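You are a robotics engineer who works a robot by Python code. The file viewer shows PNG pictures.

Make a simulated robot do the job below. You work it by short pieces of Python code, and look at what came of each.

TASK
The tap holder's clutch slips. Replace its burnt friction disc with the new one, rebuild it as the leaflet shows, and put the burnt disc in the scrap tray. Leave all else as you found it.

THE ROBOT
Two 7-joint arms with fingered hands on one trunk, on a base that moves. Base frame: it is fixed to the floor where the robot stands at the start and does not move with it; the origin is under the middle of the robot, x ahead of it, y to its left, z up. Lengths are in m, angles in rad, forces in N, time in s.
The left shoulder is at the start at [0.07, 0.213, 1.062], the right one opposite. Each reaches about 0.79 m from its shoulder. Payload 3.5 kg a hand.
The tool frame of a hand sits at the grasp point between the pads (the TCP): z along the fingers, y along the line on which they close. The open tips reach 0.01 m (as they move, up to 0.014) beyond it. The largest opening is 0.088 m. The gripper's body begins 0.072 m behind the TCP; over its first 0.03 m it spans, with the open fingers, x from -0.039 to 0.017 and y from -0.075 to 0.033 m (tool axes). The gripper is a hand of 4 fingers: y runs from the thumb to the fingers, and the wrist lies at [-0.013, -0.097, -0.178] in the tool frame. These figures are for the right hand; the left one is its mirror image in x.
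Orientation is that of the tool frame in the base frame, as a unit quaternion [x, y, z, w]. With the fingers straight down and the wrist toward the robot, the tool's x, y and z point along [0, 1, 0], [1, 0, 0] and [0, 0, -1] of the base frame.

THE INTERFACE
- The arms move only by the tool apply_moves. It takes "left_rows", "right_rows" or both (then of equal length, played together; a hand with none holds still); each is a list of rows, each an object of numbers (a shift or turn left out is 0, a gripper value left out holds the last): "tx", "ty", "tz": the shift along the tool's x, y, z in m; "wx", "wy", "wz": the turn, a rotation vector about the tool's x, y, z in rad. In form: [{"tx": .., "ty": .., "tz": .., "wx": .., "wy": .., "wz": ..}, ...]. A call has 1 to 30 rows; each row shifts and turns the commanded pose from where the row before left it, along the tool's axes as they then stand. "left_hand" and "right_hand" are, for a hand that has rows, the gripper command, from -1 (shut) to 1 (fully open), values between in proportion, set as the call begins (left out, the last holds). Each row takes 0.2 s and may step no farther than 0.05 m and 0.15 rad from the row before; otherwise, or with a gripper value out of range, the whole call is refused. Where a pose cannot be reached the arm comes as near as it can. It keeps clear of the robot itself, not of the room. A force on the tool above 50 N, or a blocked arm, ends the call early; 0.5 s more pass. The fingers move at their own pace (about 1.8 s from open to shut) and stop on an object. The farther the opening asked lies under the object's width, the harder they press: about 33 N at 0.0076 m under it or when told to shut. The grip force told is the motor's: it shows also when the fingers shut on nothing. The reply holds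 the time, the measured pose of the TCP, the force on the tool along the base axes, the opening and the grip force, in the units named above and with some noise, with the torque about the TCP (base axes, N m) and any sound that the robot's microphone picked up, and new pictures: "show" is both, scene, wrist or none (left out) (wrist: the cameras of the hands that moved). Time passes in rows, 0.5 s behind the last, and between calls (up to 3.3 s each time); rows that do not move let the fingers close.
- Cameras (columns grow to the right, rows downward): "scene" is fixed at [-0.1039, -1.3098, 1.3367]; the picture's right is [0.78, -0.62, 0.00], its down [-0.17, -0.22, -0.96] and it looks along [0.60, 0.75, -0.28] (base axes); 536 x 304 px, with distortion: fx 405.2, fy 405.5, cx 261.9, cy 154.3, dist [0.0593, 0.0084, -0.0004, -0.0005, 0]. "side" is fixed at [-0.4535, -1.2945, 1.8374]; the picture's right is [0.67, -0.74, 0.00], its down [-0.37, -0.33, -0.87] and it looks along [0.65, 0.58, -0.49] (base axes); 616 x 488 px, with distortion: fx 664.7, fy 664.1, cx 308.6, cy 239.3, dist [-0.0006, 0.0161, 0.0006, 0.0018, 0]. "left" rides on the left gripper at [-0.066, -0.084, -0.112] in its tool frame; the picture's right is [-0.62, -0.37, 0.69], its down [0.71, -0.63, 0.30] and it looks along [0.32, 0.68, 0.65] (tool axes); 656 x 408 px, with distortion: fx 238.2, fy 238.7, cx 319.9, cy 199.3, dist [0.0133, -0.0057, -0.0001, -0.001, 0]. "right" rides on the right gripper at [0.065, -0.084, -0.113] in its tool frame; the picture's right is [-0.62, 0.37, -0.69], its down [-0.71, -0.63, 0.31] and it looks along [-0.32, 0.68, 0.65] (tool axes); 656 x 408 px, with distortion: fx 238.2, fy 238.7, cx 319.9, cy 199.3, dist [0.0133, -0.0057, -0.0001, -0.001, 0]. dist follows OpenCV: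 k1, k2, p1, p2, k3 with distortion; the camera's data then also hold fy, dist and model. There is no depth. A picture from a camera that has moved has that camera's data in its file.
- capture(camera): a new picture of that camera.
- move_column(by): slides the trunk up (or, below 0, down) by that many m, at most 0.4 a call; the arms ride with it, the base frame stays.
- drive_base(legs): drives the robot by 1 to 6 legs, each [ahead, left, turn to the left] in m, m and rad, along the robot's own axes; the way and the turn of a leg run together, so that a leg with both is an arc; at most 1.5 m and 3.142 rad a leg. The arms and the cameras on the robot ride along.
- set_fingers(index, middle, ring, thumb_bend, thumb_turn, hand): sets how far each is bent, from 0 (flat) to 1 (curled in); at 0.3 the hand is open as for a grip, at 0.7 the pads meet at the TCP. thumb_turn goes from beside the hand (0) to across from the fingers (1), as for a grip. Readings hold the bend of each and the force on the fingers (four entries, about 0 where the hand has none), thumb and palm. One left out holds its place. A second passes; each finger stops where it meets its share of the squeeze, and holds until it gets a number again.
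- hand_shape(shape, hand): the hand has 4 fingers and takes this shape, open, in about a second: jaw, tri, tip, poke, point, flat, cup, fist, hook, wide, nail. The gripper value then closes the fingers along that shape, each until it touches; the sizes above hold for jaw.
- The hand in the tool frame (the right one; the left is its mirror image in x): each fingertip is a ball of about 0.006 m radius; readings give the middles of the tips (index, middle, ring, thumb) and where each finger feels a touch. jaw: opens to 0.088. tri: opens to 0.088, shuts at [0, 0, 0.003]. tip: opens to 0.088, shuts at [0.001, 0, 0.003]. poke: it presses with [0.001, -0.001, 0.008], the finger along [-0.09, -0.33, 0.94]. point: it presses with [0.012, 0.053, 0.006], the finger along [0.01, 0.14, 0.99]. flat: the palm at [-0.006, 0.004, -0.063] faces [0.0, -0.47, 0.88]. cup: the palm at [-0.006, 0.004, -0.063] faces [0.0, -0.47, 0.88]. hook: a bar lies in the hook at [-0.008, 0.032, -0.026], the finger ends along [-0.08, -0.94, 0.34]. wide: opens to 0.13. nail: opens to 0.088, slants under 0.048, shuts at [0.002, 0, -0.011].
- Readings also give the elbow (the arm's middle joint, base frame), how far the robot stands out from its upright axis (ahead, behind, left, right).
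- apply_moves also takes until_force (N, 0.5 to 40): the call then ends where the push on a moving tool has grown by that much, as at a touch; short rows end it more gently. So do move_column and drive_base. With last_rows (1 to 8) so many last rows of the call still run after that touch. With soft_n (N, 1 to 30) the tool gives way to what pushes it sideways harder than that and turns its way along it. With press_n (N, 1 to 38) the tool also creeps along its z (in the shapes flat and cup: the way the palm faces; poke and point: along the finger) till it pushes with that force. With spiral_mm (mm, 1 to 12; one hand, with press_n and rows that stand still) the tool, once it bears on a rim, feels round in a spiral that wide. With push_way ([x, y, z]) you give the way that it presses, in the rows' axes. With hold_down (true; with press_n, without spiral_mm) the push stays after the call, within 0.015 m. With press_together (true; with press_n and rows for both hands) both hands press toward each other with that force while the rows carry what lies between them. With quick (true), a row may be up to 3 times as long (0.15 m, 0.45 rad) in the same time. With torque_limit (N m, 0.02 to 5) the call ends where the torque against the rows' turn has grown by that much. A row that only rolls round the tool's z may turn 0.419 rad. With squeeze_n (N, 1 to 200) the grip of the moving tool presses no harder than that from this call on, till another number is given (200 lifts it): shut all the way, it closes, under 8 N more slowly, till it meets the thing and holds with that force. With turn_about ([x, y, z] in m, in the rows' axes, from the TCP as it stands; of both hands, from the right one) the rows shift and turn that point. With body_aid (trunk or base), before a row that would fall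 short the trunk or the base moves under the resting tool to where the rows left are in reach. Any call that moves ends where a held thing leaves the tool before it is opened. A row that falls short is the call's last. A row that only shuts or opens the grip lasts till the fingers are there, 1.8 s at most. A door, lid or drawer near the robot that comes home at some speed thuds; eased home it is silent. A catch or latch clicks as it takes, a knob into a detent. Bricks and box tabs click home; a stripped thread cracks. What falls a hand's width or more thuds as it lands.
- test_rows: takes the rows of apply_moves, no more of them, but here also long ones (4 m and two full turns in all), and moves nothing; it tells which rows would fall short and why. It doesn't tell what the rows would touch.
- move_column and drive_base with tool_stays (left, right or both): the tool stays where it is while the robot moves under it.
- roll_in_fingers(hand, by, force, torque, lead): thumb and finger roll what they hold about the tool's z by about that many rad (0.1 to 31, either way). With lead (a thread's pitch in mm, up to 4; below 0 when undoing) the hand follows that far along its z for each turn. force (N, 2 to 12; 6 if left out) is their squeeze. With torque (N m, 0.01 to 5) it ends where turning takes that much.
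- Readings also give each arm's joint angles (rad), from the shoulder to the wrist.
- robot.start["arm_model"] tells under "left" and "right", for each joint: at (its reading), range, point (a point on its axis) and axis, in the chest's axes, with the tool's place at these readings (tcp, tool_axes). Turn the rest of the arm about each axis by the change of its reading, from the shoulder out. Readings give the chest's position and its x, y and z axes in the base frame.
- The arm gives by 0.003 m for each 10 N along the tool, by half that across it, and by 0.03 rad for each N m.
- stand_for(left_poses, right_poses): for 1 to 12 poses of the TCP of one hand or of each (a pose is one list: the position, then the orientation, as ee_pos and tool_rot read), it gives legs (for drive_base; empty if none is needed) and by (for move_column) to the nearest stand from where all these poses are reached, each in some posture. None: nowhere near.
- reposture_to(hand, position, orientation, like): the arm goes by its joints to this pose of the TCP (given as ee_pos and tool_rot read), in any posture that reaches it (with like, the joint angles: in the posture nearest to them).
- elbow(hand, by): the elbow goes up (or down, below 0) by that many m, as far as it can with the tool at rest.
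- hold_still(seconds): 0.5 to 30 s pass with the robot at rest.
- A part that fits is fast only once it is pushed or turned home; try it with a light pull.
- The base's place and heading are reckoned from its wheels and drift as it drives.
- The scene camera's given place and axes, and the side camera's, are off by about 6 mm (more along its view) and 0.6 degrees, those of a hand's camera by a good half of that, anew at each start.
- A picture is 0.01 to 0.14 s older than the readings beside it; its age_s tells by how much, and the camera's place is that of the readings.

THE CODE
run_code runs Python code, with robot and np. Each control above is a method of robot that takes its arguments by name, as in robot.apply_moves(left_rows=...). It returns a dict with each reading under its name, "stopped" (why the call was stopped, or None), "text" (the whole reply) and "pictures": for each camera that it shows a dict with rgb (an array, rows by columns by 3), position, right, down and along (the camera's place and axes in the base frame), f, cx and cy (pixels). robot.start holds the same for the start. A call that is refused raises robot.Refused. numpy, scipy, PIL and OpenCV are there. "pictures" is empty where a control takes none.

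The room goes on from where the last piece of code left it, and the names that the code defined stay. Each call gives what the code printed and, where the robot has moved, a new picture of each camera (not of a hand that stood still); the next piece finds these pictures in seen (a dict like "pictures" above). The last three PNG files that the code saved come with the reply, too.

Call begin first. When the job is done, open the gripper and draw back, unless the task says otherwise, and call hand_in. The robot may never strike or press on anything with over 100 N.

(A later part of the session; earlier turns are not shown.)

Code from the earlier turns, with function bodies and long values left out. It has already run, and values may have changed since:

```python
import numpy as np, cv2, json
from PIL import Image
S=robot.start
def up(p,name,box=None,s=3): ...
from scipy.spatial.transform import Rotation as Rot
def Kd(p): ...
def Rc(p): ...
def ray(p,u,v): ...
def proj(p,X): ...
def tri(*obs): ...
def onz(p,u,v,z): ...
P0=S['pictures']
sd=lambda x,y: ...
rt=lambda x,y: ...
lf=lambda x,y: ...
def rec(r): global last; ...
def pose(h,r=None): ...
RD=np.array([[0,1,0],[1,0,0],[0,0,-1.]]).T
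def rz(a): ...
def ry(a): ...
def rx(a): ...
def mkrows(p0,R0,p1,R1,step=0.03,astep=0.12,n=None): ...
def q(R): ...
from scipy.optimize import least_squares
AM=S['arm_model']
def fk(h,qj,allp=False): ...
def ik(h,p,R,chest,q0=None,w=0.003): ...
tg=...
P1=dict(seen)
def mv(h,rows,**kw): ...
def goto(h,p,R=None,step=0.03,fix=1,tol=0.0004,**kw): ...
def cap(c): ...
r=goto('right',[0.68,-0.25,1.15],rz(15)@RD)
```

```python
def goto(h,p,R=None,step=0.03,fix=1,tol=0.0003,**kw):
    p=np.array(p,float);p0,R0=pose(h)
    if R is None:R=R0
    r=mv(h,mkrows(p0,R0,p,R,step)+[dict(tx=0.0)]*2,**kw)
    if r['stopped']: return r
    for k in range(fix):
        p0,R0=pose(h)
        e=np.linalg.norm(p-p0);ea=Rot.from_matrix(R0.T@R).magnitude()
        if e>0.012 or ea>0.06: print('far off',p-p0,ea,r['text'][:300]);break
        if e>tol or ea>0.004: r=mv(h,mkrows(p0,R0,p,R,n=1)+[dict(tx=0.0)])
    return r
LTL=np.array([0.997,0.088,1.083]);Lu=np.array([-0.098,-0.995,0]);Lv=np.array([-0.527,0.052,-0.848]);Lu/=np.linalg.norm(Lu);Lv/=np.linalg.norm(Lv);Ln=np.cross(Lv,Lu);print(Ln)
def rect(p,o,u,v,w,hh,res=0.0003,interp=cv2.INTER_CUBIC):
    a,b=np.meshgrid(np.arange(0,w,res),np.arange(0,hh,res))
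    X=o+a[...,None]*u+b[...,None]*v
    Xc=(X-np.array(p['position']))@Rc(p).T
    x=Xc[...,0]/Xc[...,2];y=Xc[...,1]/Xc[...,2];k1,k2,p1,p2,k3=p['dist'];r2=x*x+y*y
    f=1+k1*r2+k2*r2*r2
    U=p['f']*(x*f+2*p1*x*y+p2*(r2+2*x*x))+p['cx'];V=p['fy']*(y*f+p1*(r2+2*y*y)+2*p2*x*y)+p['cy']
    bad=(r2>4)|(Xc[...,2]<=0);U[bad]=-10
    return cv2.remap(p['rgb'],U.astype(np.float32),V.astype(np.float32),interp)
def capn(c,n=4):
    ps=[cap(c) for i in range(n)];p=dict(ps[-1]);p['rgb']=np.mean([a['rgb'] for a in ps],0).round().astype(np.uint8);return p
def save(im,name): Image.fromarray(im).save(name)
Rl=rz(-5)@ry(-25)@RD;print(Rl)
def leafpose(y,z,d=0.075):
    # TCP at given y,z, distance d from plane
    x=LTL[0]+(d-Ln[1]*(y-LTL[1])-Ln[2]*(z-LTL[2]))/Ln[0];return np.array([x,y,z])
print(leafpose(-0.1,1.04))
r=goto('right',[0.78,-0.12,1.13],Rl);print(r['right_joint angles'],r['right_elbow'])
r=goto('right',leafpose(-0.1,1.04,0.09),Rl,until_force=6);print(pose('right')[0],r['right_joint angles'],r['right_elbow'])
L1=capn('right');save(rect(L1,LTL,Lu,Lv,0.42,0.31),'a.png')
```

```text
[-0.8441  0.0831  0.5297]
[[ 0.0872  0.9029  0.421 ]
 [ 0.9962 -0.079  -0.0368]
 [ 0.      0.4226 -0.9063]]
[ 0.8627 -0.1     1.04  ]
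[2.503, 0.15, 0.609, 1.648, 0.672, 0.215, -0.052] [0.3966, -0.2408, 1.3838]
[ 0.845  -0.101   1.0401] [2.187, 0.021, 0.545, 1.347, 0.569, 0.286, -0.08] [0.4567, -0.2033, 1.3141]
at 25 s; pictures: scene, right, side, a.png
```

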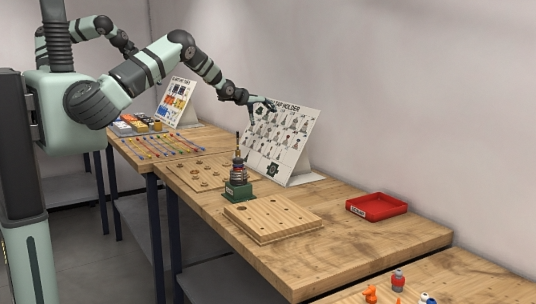

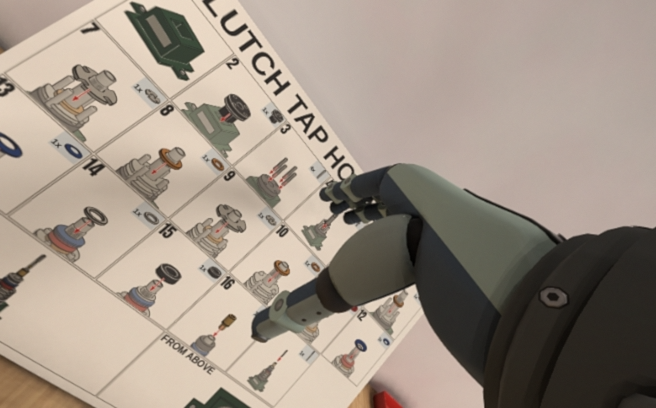

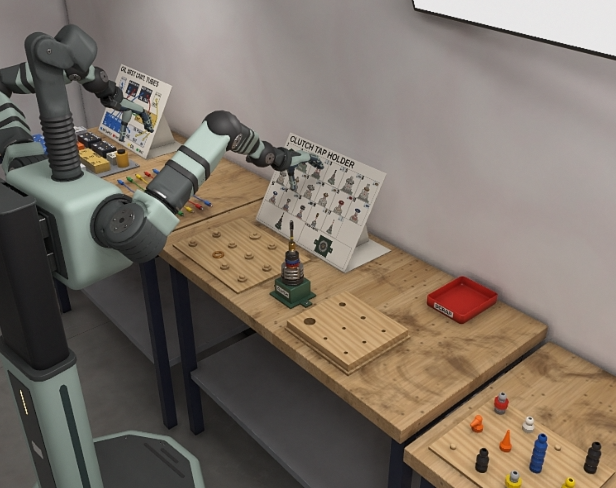

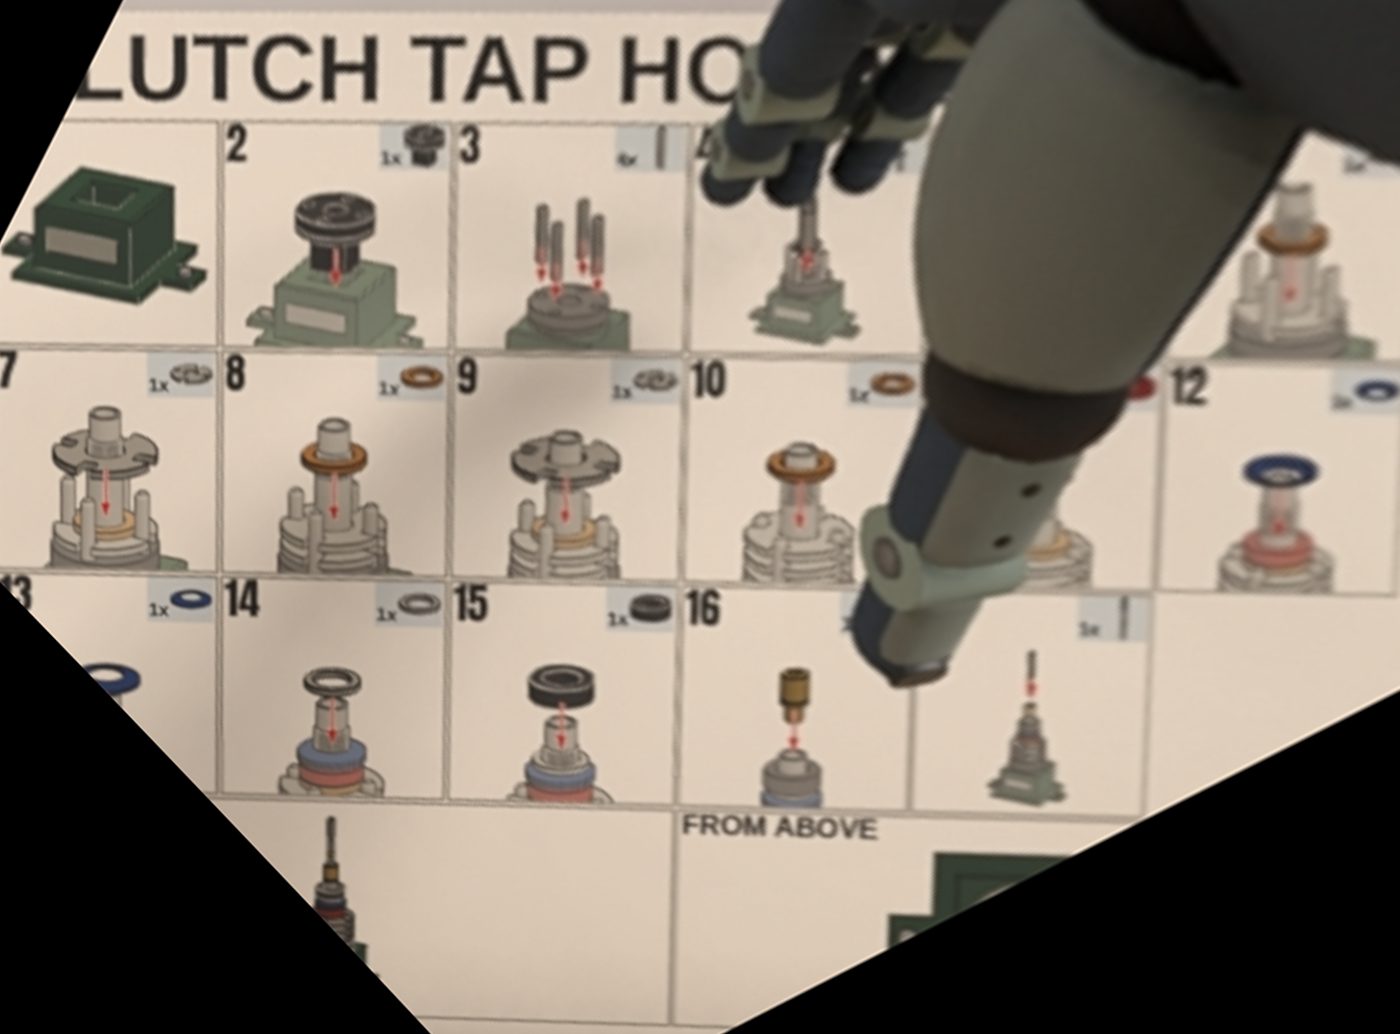

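```python
r=goto('right',leafpose(-0.04,0.97,0.08),Rl,until_force=6,fix=0);print(pose('right')[0],r['right_joint angles'],r['right_elbow'])
L2=capn('right');save(rect(L2,LTL+0.09*Lv,Lu,Lv,0.28,0.22,0.0002),'a.png')
r=goto('right',leafpose(-0.17,1.06,0.08),Rl,until_force=6,fix=0)
r=goto('right',leafpose(-0.32,1.06,0.08),Rl,until_force=6,fix=0);print(pose('right')[0],r['right_joint angles'],r['right_elbow'])
L3=capn('right');save(rect(L3,LTL+0.15*Lu+0.02*Lv,Lu,Lv,0.28,0.29,0.0002),'b.png')
```

```text
[ 0.8162 -0.0388  0.9704] [2.051, -0.127, 0.592, 1.344, 0.684, 0.41, 0.075] [0.4684, -0.1575, 1.2766]
[ 0.8441 -0.3226  1.0567] [2.304, 0.466, 0.253, 1.391, 0.154, 0.173, -0.456] [0.416, -0.3366, 1.3179]
at 43 s; pictures: scene, right, side, a.png, b.png
```

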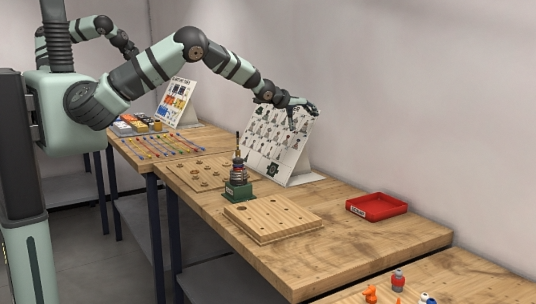

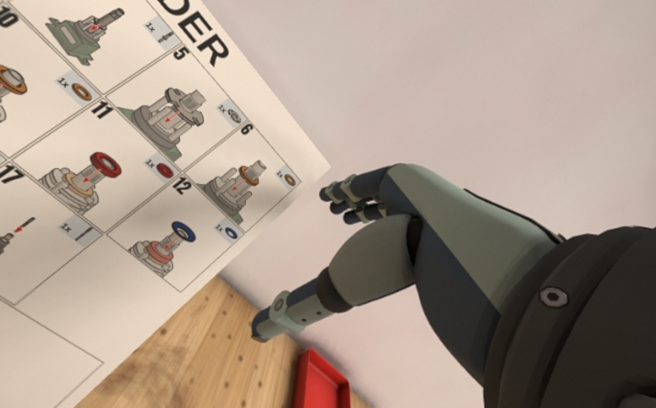

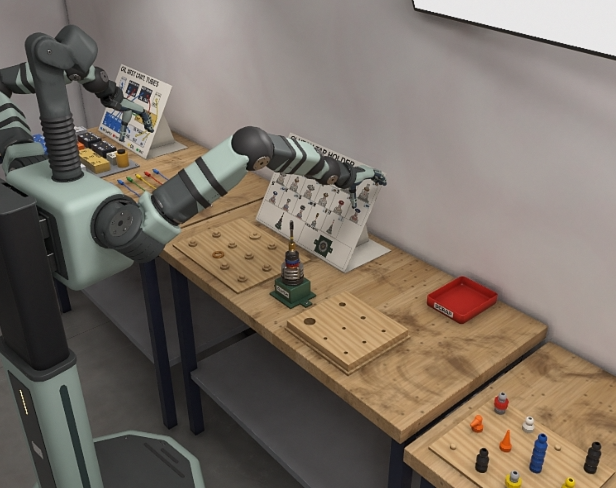

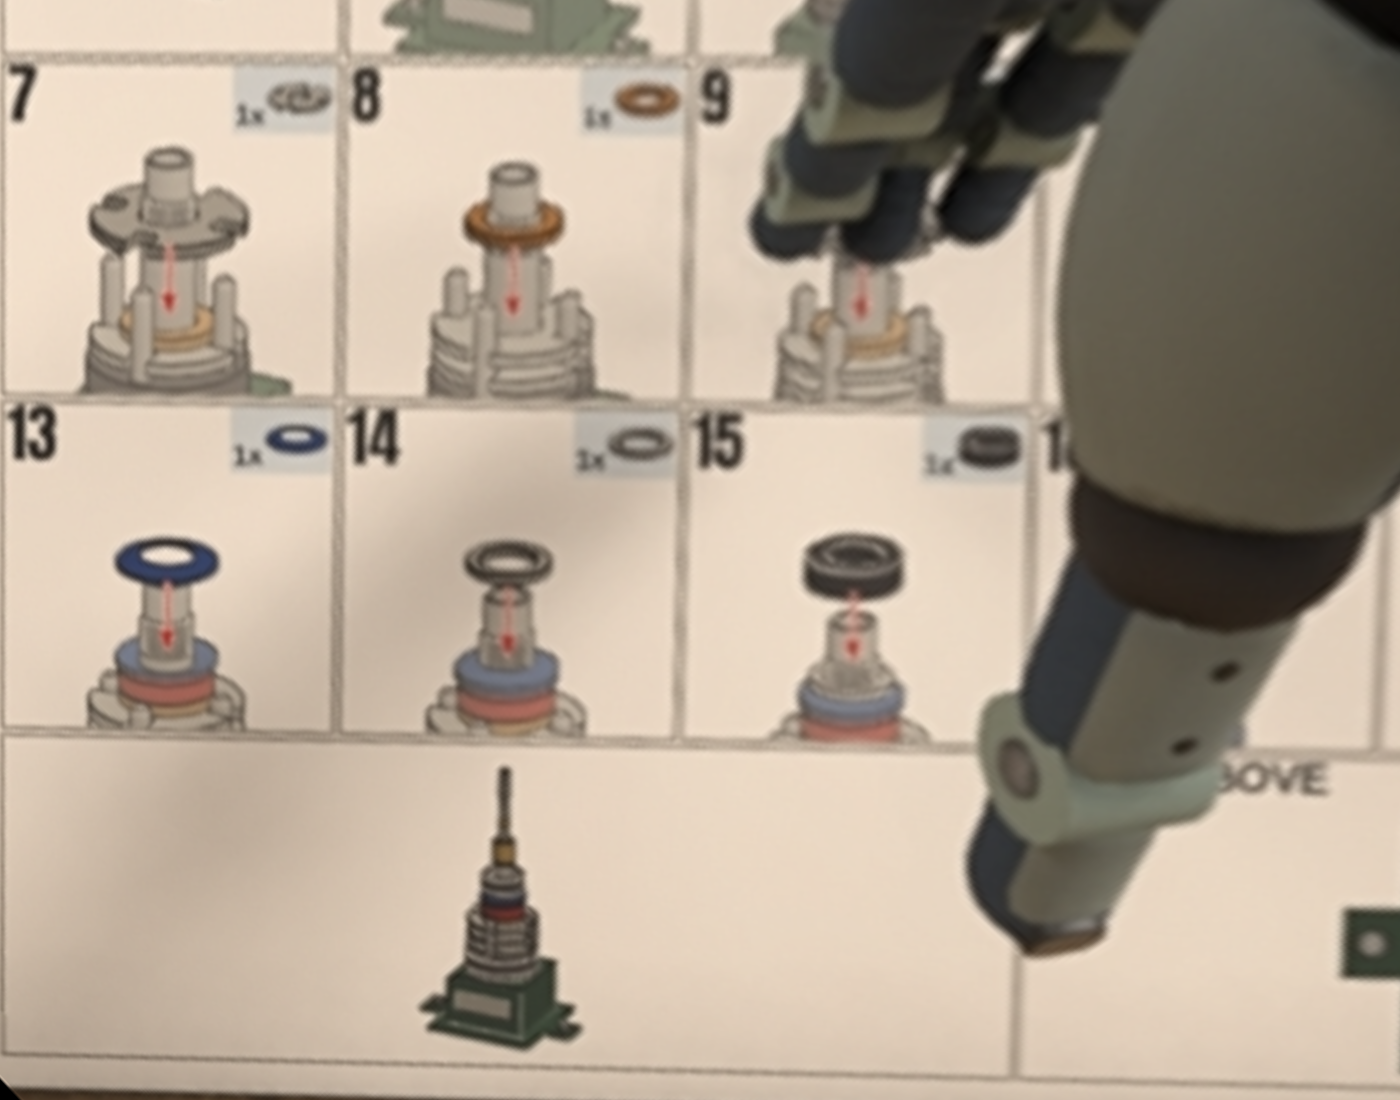

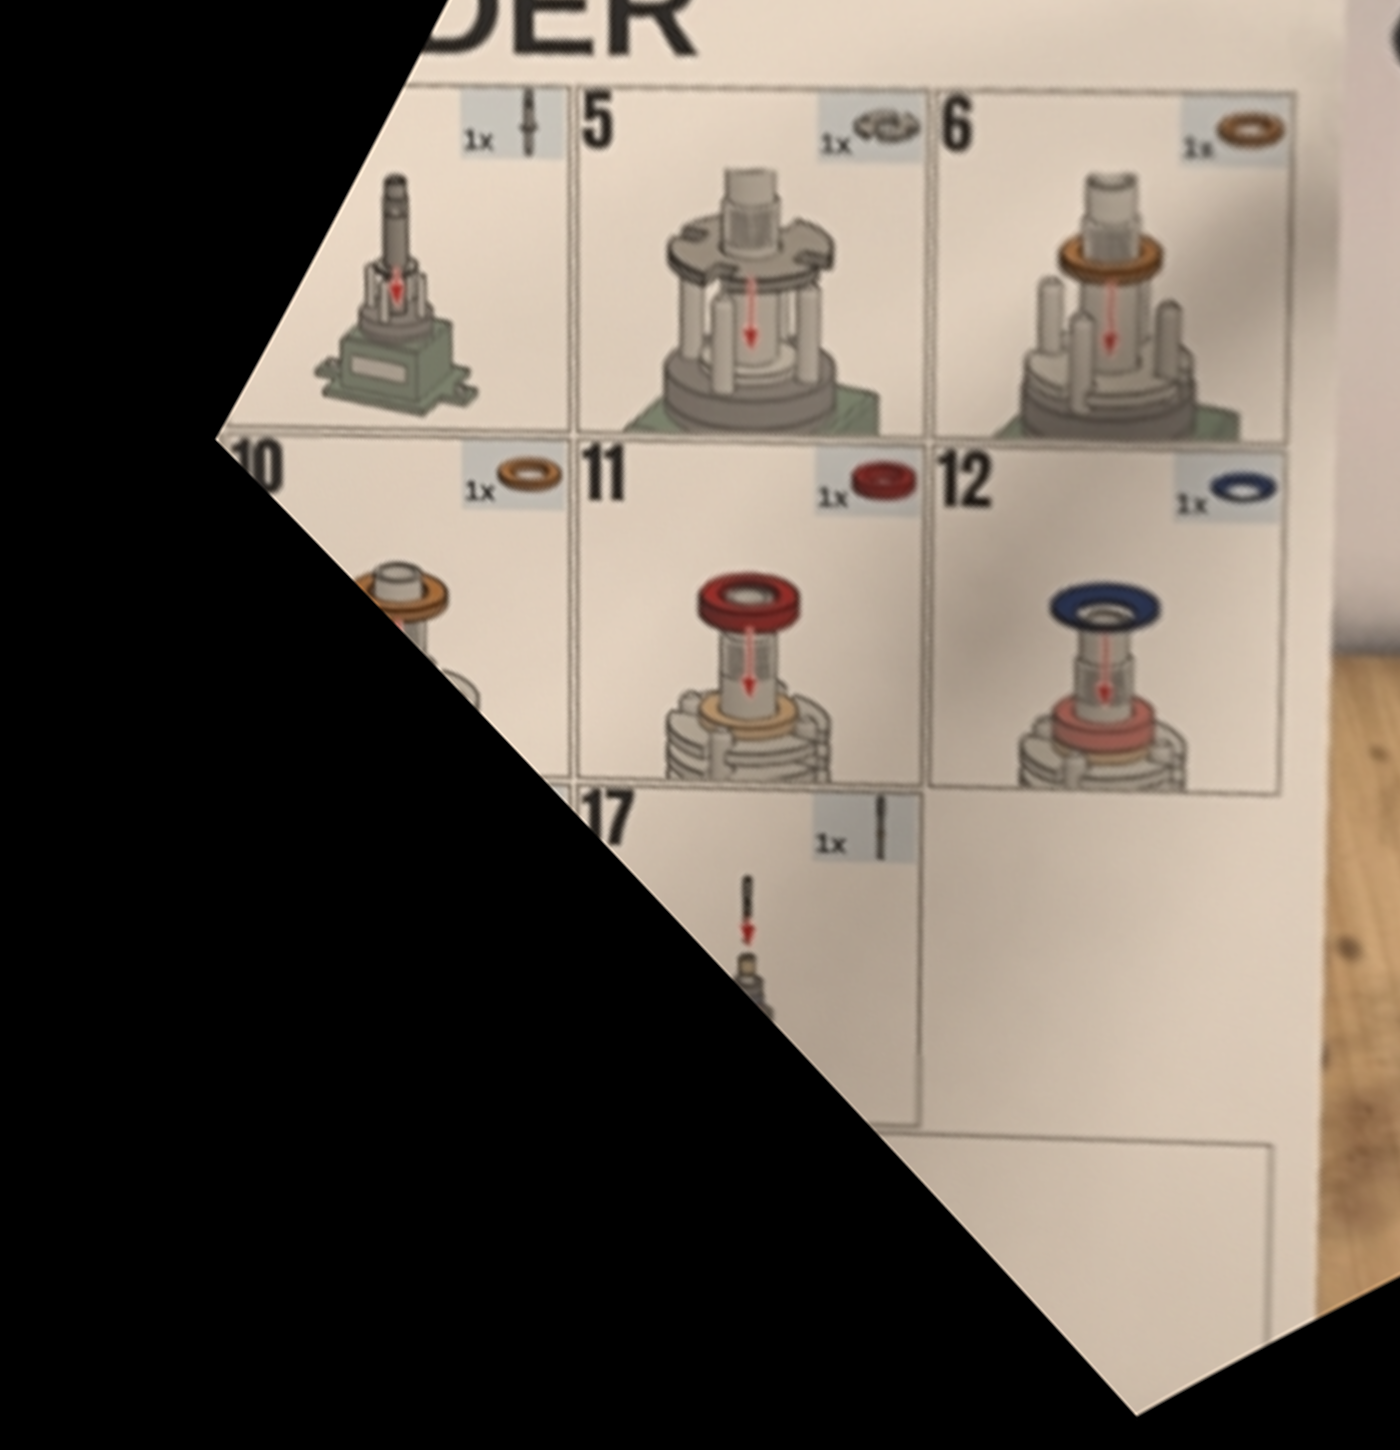

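```python
VR=[L1,L2,L3]
def view(p,R,h='right',lst=None,**kw):
    r=goto(h,p,R,fix=0,**kw);r=rec(robot.hold_still(seconds=0.5))
    c=capn(h,3);c['tool']=pose(h);c['q']=r[h+'_joint angles'];(VR if lst is None else lst).append(c)
    print(len(VR if lst is None else lst)-1,pose(h)[0],r[h+'_joint angles'],r['stopped']);return c
def sheet(cs,name,cols=2):
    ims=[c['rgb'] if isinstance(c,dict) else c for c in cs]
    while len(ims)%cols: ims.append(np.zeros_like(ims[0]))
    save(np.vstack([np.hstack(ims[i:i+cols]) for i in range(0,len(ims),cols)]),name)
goto('right',[0.76,-0.34,1.12],rz(-5)@ry(-10)@RD,fix=0)
view([0.68,-0.36,1.10],RD)
view([0.66,-0.42,1.02],rz(10)@RD)
view([0.64,-0.42,0.95],rz(10)@ry(-15)@RD)
view([0.70,-0.42,0.95],rz(40)@RD)
view([0.60,-0.44,0.97],rz(-15)@ry(-25)@RD)
view([0.62,-0.44,1.0],rz(20)@rx(20)@RD)
sheet(VR[3:9],'a.png')
```

```text
3 [ 0.6795 -0.3586  1.1007] [2.806, 0.576, 0.072, 1.703, 0.393, -0.368, -0.607] None
4 [ 0.6592 -0.4244  1.0195] [2.744, 0.789, -0.086, 1.676, 0.229, -0.342, -0.948] None
5 [ 0.6392 -0.4184  0.9495] [2.822, 1.073, -0.278, 1.892, -0.033, 0.031, -1.201] None
6 [ 0.7005 -0.4191  0.9495] [2.25, 0.801, 0.086, 1.241, -0.112, -0.709, -1.288] None
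7 [ 0.6017 -0.4392  0.9684] [2.892, 0.89, -0.564, 2.204, -0.29, 0.639, -0.963] None
8 [ 0.6189 -0.4391  1.0008] [2.545, 0.784, -0.457, 1.391, -0.644, -0.764, -0.604] None
at 59 s; pictures: scene, right, side, a.png
```

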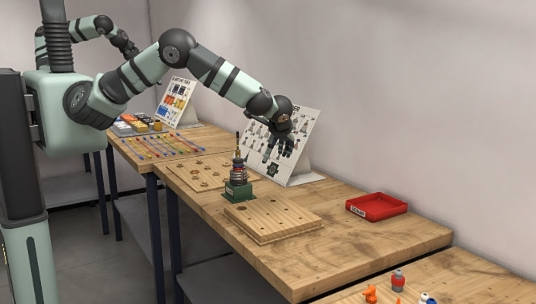

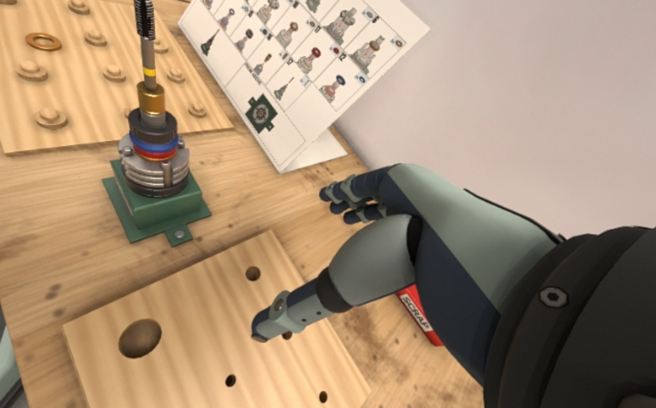

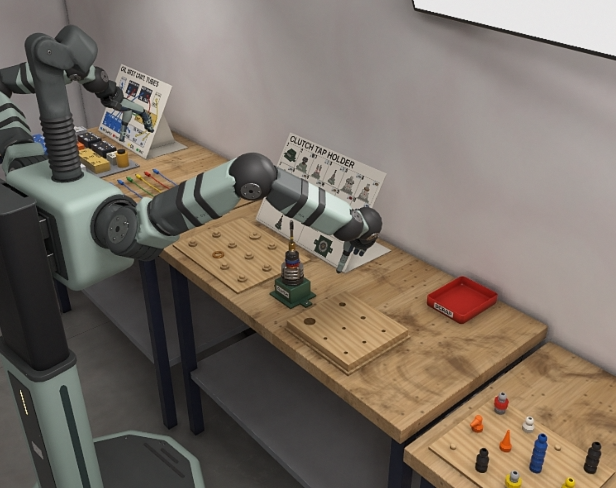

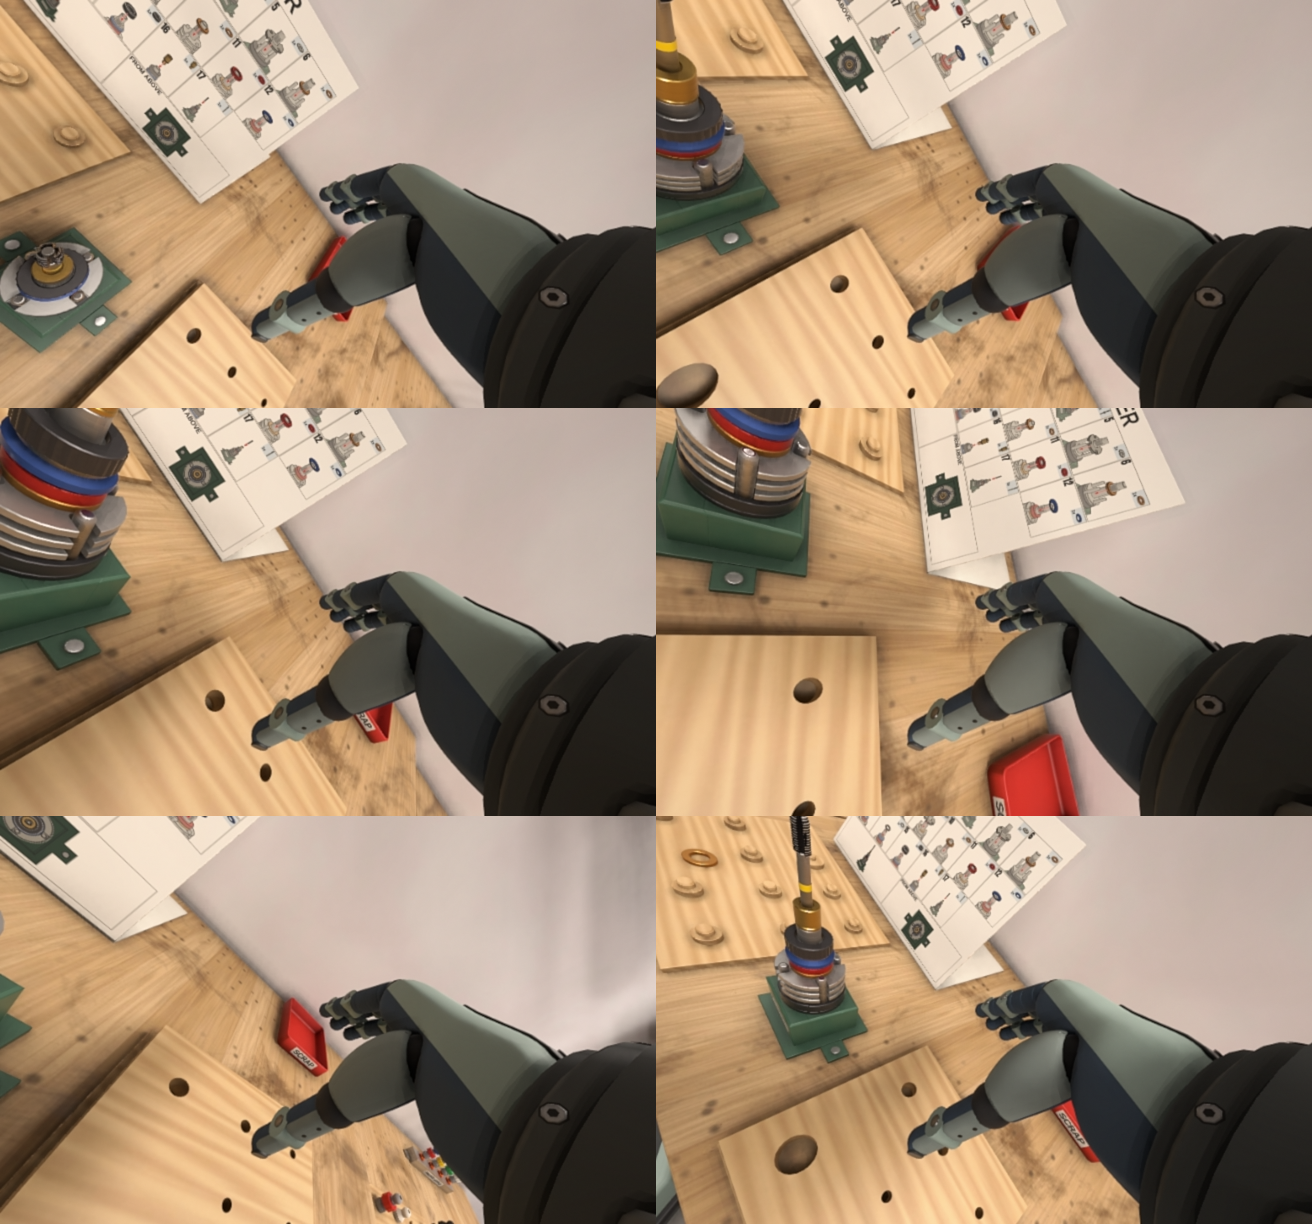

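```python
view([0.53,-0.42,1.0],rz(15)@ry(-20)@RD)
view([0.54,-0.40,0.96],rz(10)@ry(-45)@RD)
view([0.56,-0.385,0.925],rz(5)@ry(-55)@RD)
sheet(VR[9:12],'a.png')
def upright(c,ctr,w=0.12,hh=0.25,res=0.0002):
    # rectify on a vertical plane through ctr that faces the camera
    d=np.array(ctr)-c['position'];d[2]=0;d/=np.linalg.norm(d);u=np.array([d[1],-d[0],0]);v=np.array([0,0,-1.])
    return rect(c,np.array(ctr)-u*w/2-v*hh/2,u,v,w,hh,res)
save(np.hstack([upright(c,[0.615,-0.268,0.935]) for c in VR[9:12]]),'b.png')
```

```text
9 [ 0.5295 -0.4202  0.9999] [2.791, 0.578, -1.058, 2.162, -1.019, -0.026, -1.213] None
10 [ 0.5389 -0.4012  0.9593] [2.726, 1.143, -0.979, 2.171, -1.321, 0.117, -1.765] None
11 [ 0.5617 -0.3864  0.9242] [2.717, 1.559, -0.766, 2.08, -1.229, 0.098, -2.033] None
at 65 s; pictures: scene, right, side, a.png, b.png
```

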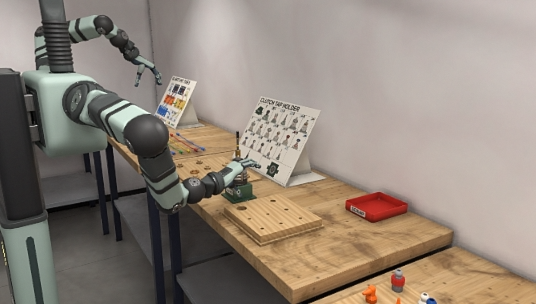

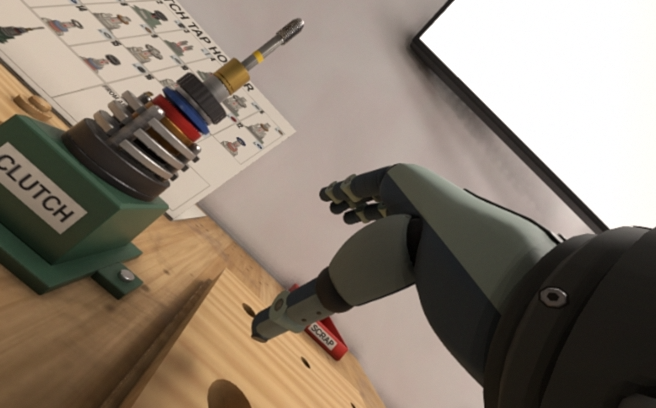

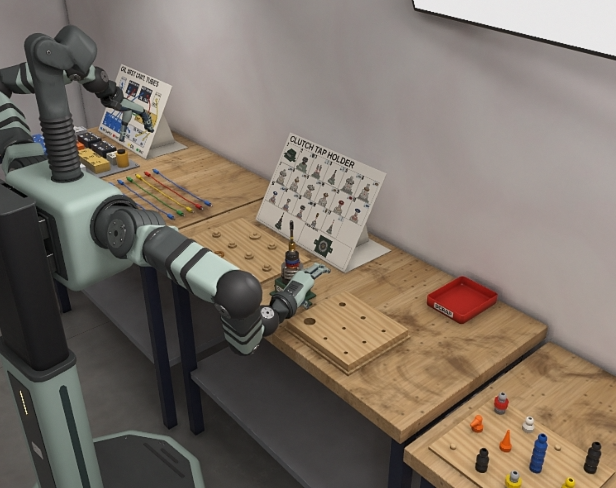

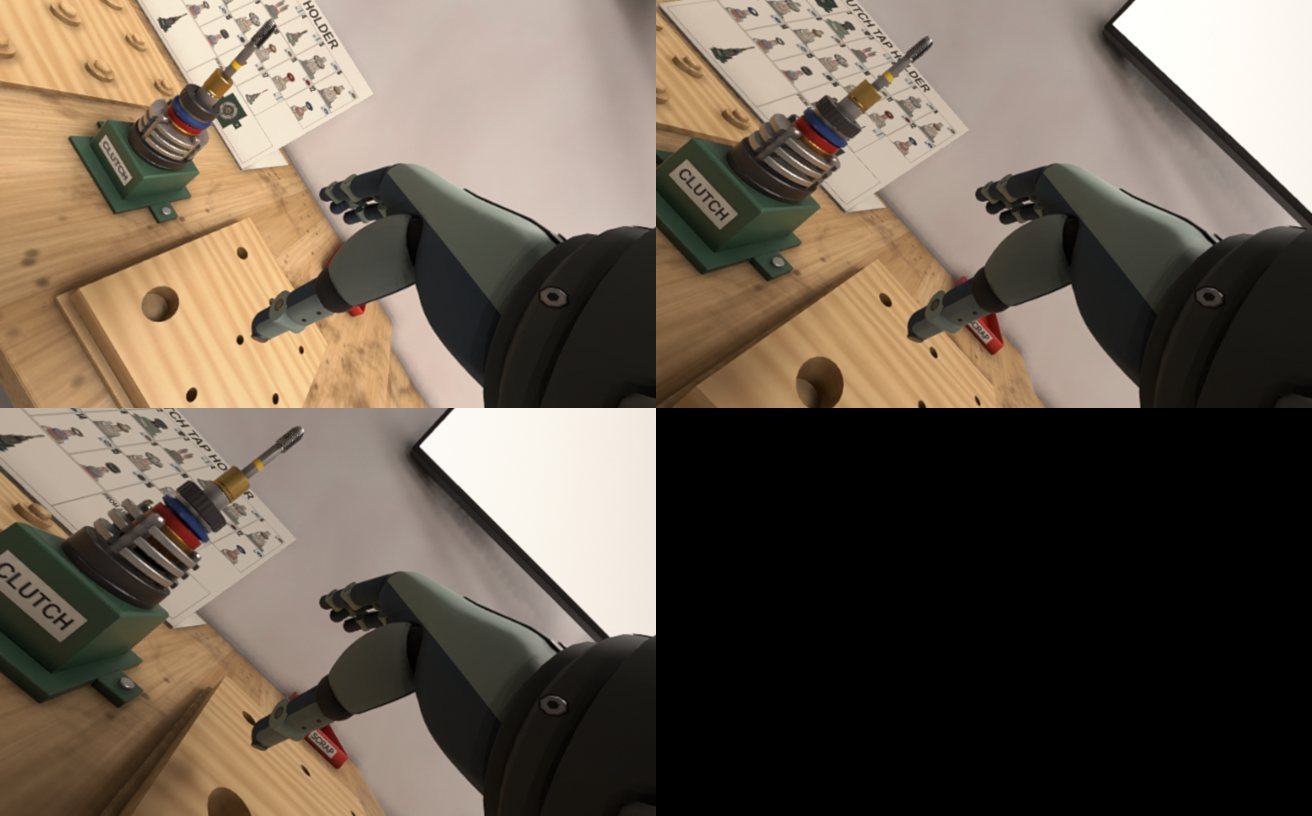

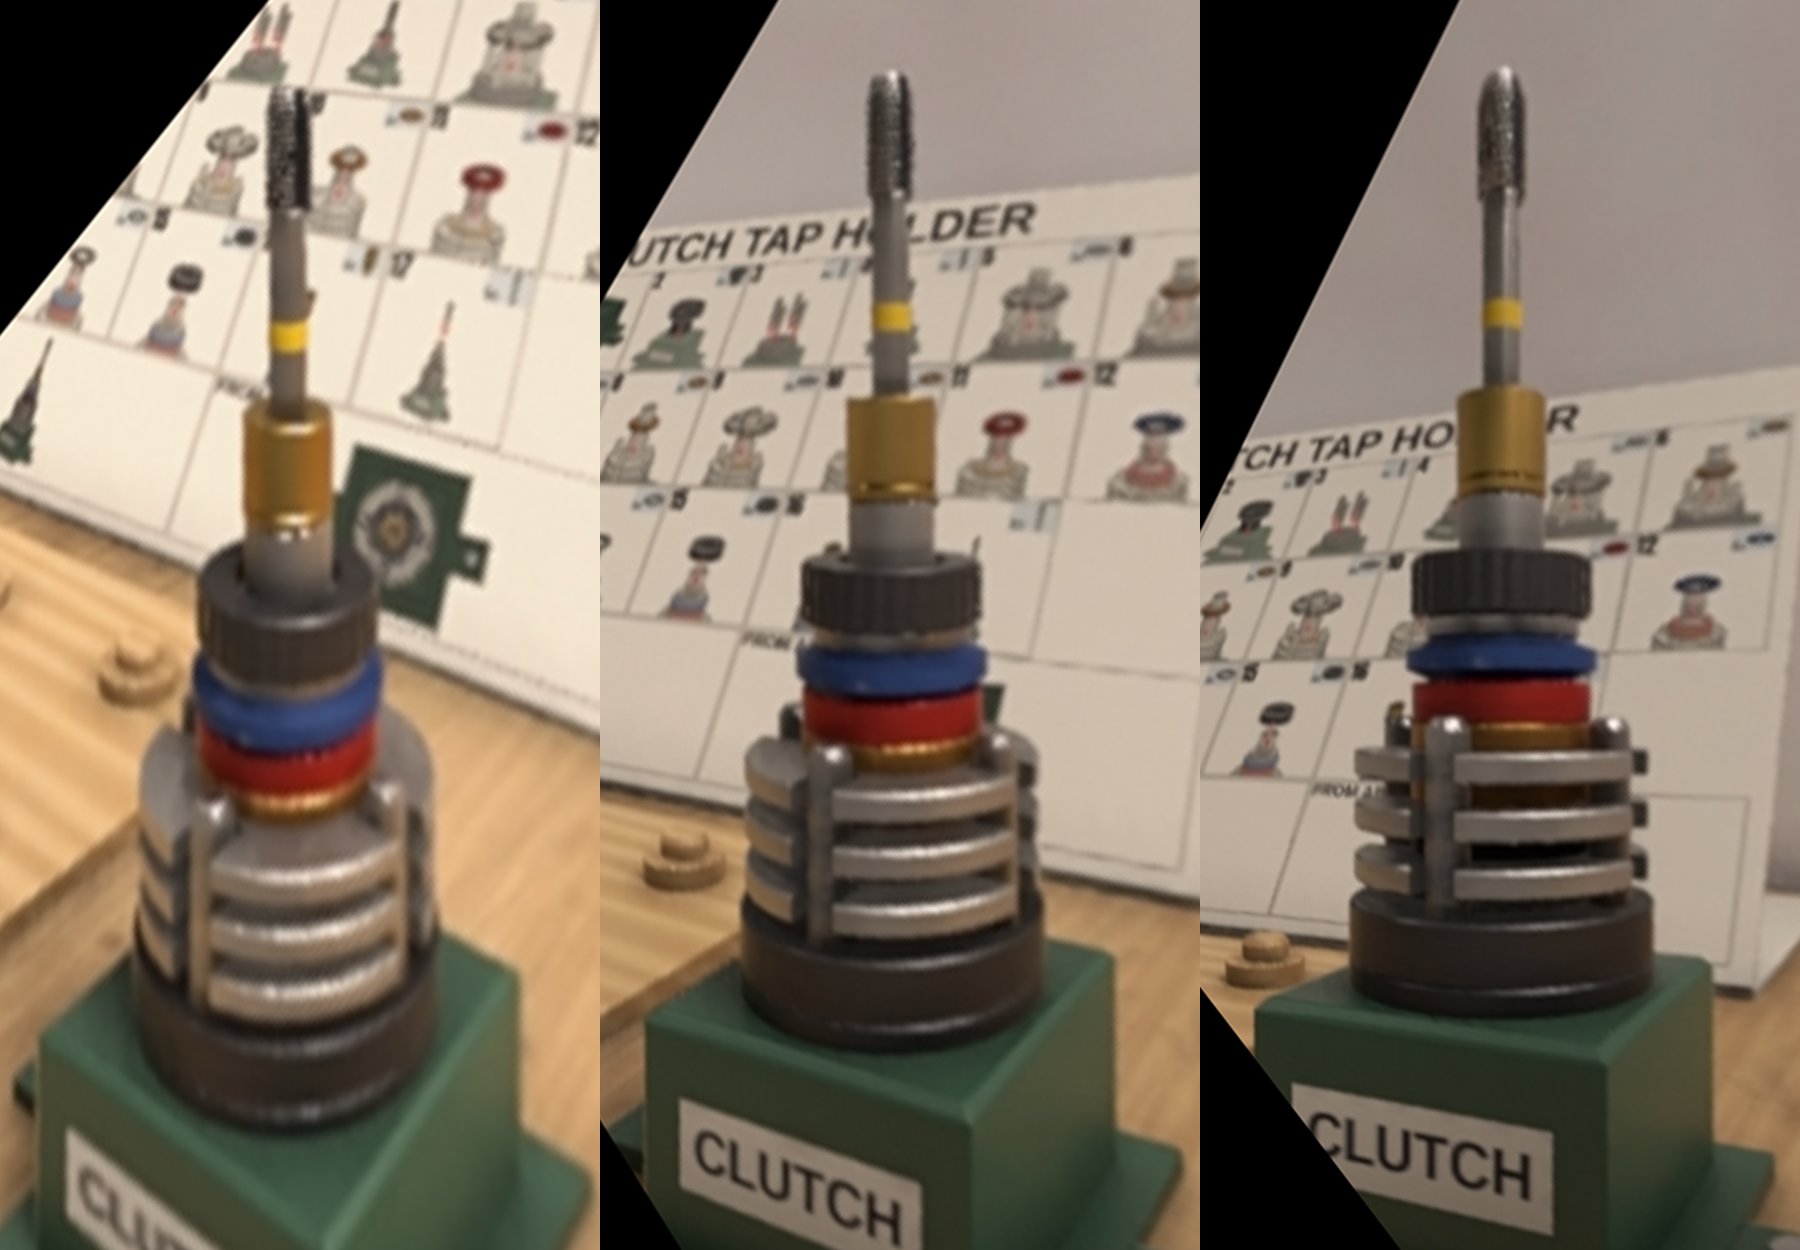

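```python
goto('right',[0.54,-0.41,0.97],rz(10)@ry(-40)@RD,fix=0)
goto('right',[0.55,-0.43,1.05],rz(5)@ry(-10)@RD,fix=0)
view([0.60,-0.38,1.11],RD)
view([0.64,-0.20,1.12],rz(-5)@RD)
view([0.68,-0.12,1.02],rz(0)@RD)
view([0.66,-0.08,0.94],rz(25)@RD)
view([0.72,-0.05,0.93],rz(10)@ry(-15)@RD)
view([0.68,0.0,0.96],rz(-10)@rx(15)@RD)
sheet(VR[12:18],'a.png')
```

```text
12 [ 0.6    -0.3803  1.1106] [2.716, -0.079, -0.918, 1.936, -0.843, -0.267, -0.218] None
13 [ 0.6394 -0.1995  1.1215] [2.918, -0.309, -0.274, 1.993, -0.374, -0.295, 0.234] None
14 [ 0.6794 -0.1201  1.0183] [2.632, -0.195, 0.115, 1.899, 0.024, -0.08, 0.23] None
15 [ 0.6623 -0.0811  0.9393] [2.426, -0.166, 0.094, 1.92, -0.201, 0.152, -0.204] None
16 [ 0.7189 -0.0491  0.9295] [2.279, -0.197, 0.295, 1.805, 0.211, 0.443, 0.117] None
17 [0.6811 0.0017 0.9611] [2.379, -0.159, 0.518, 1.796, 0.398, 0.105, 0.562] None
at 82 s; pictures: scene, right, side, a.png
```

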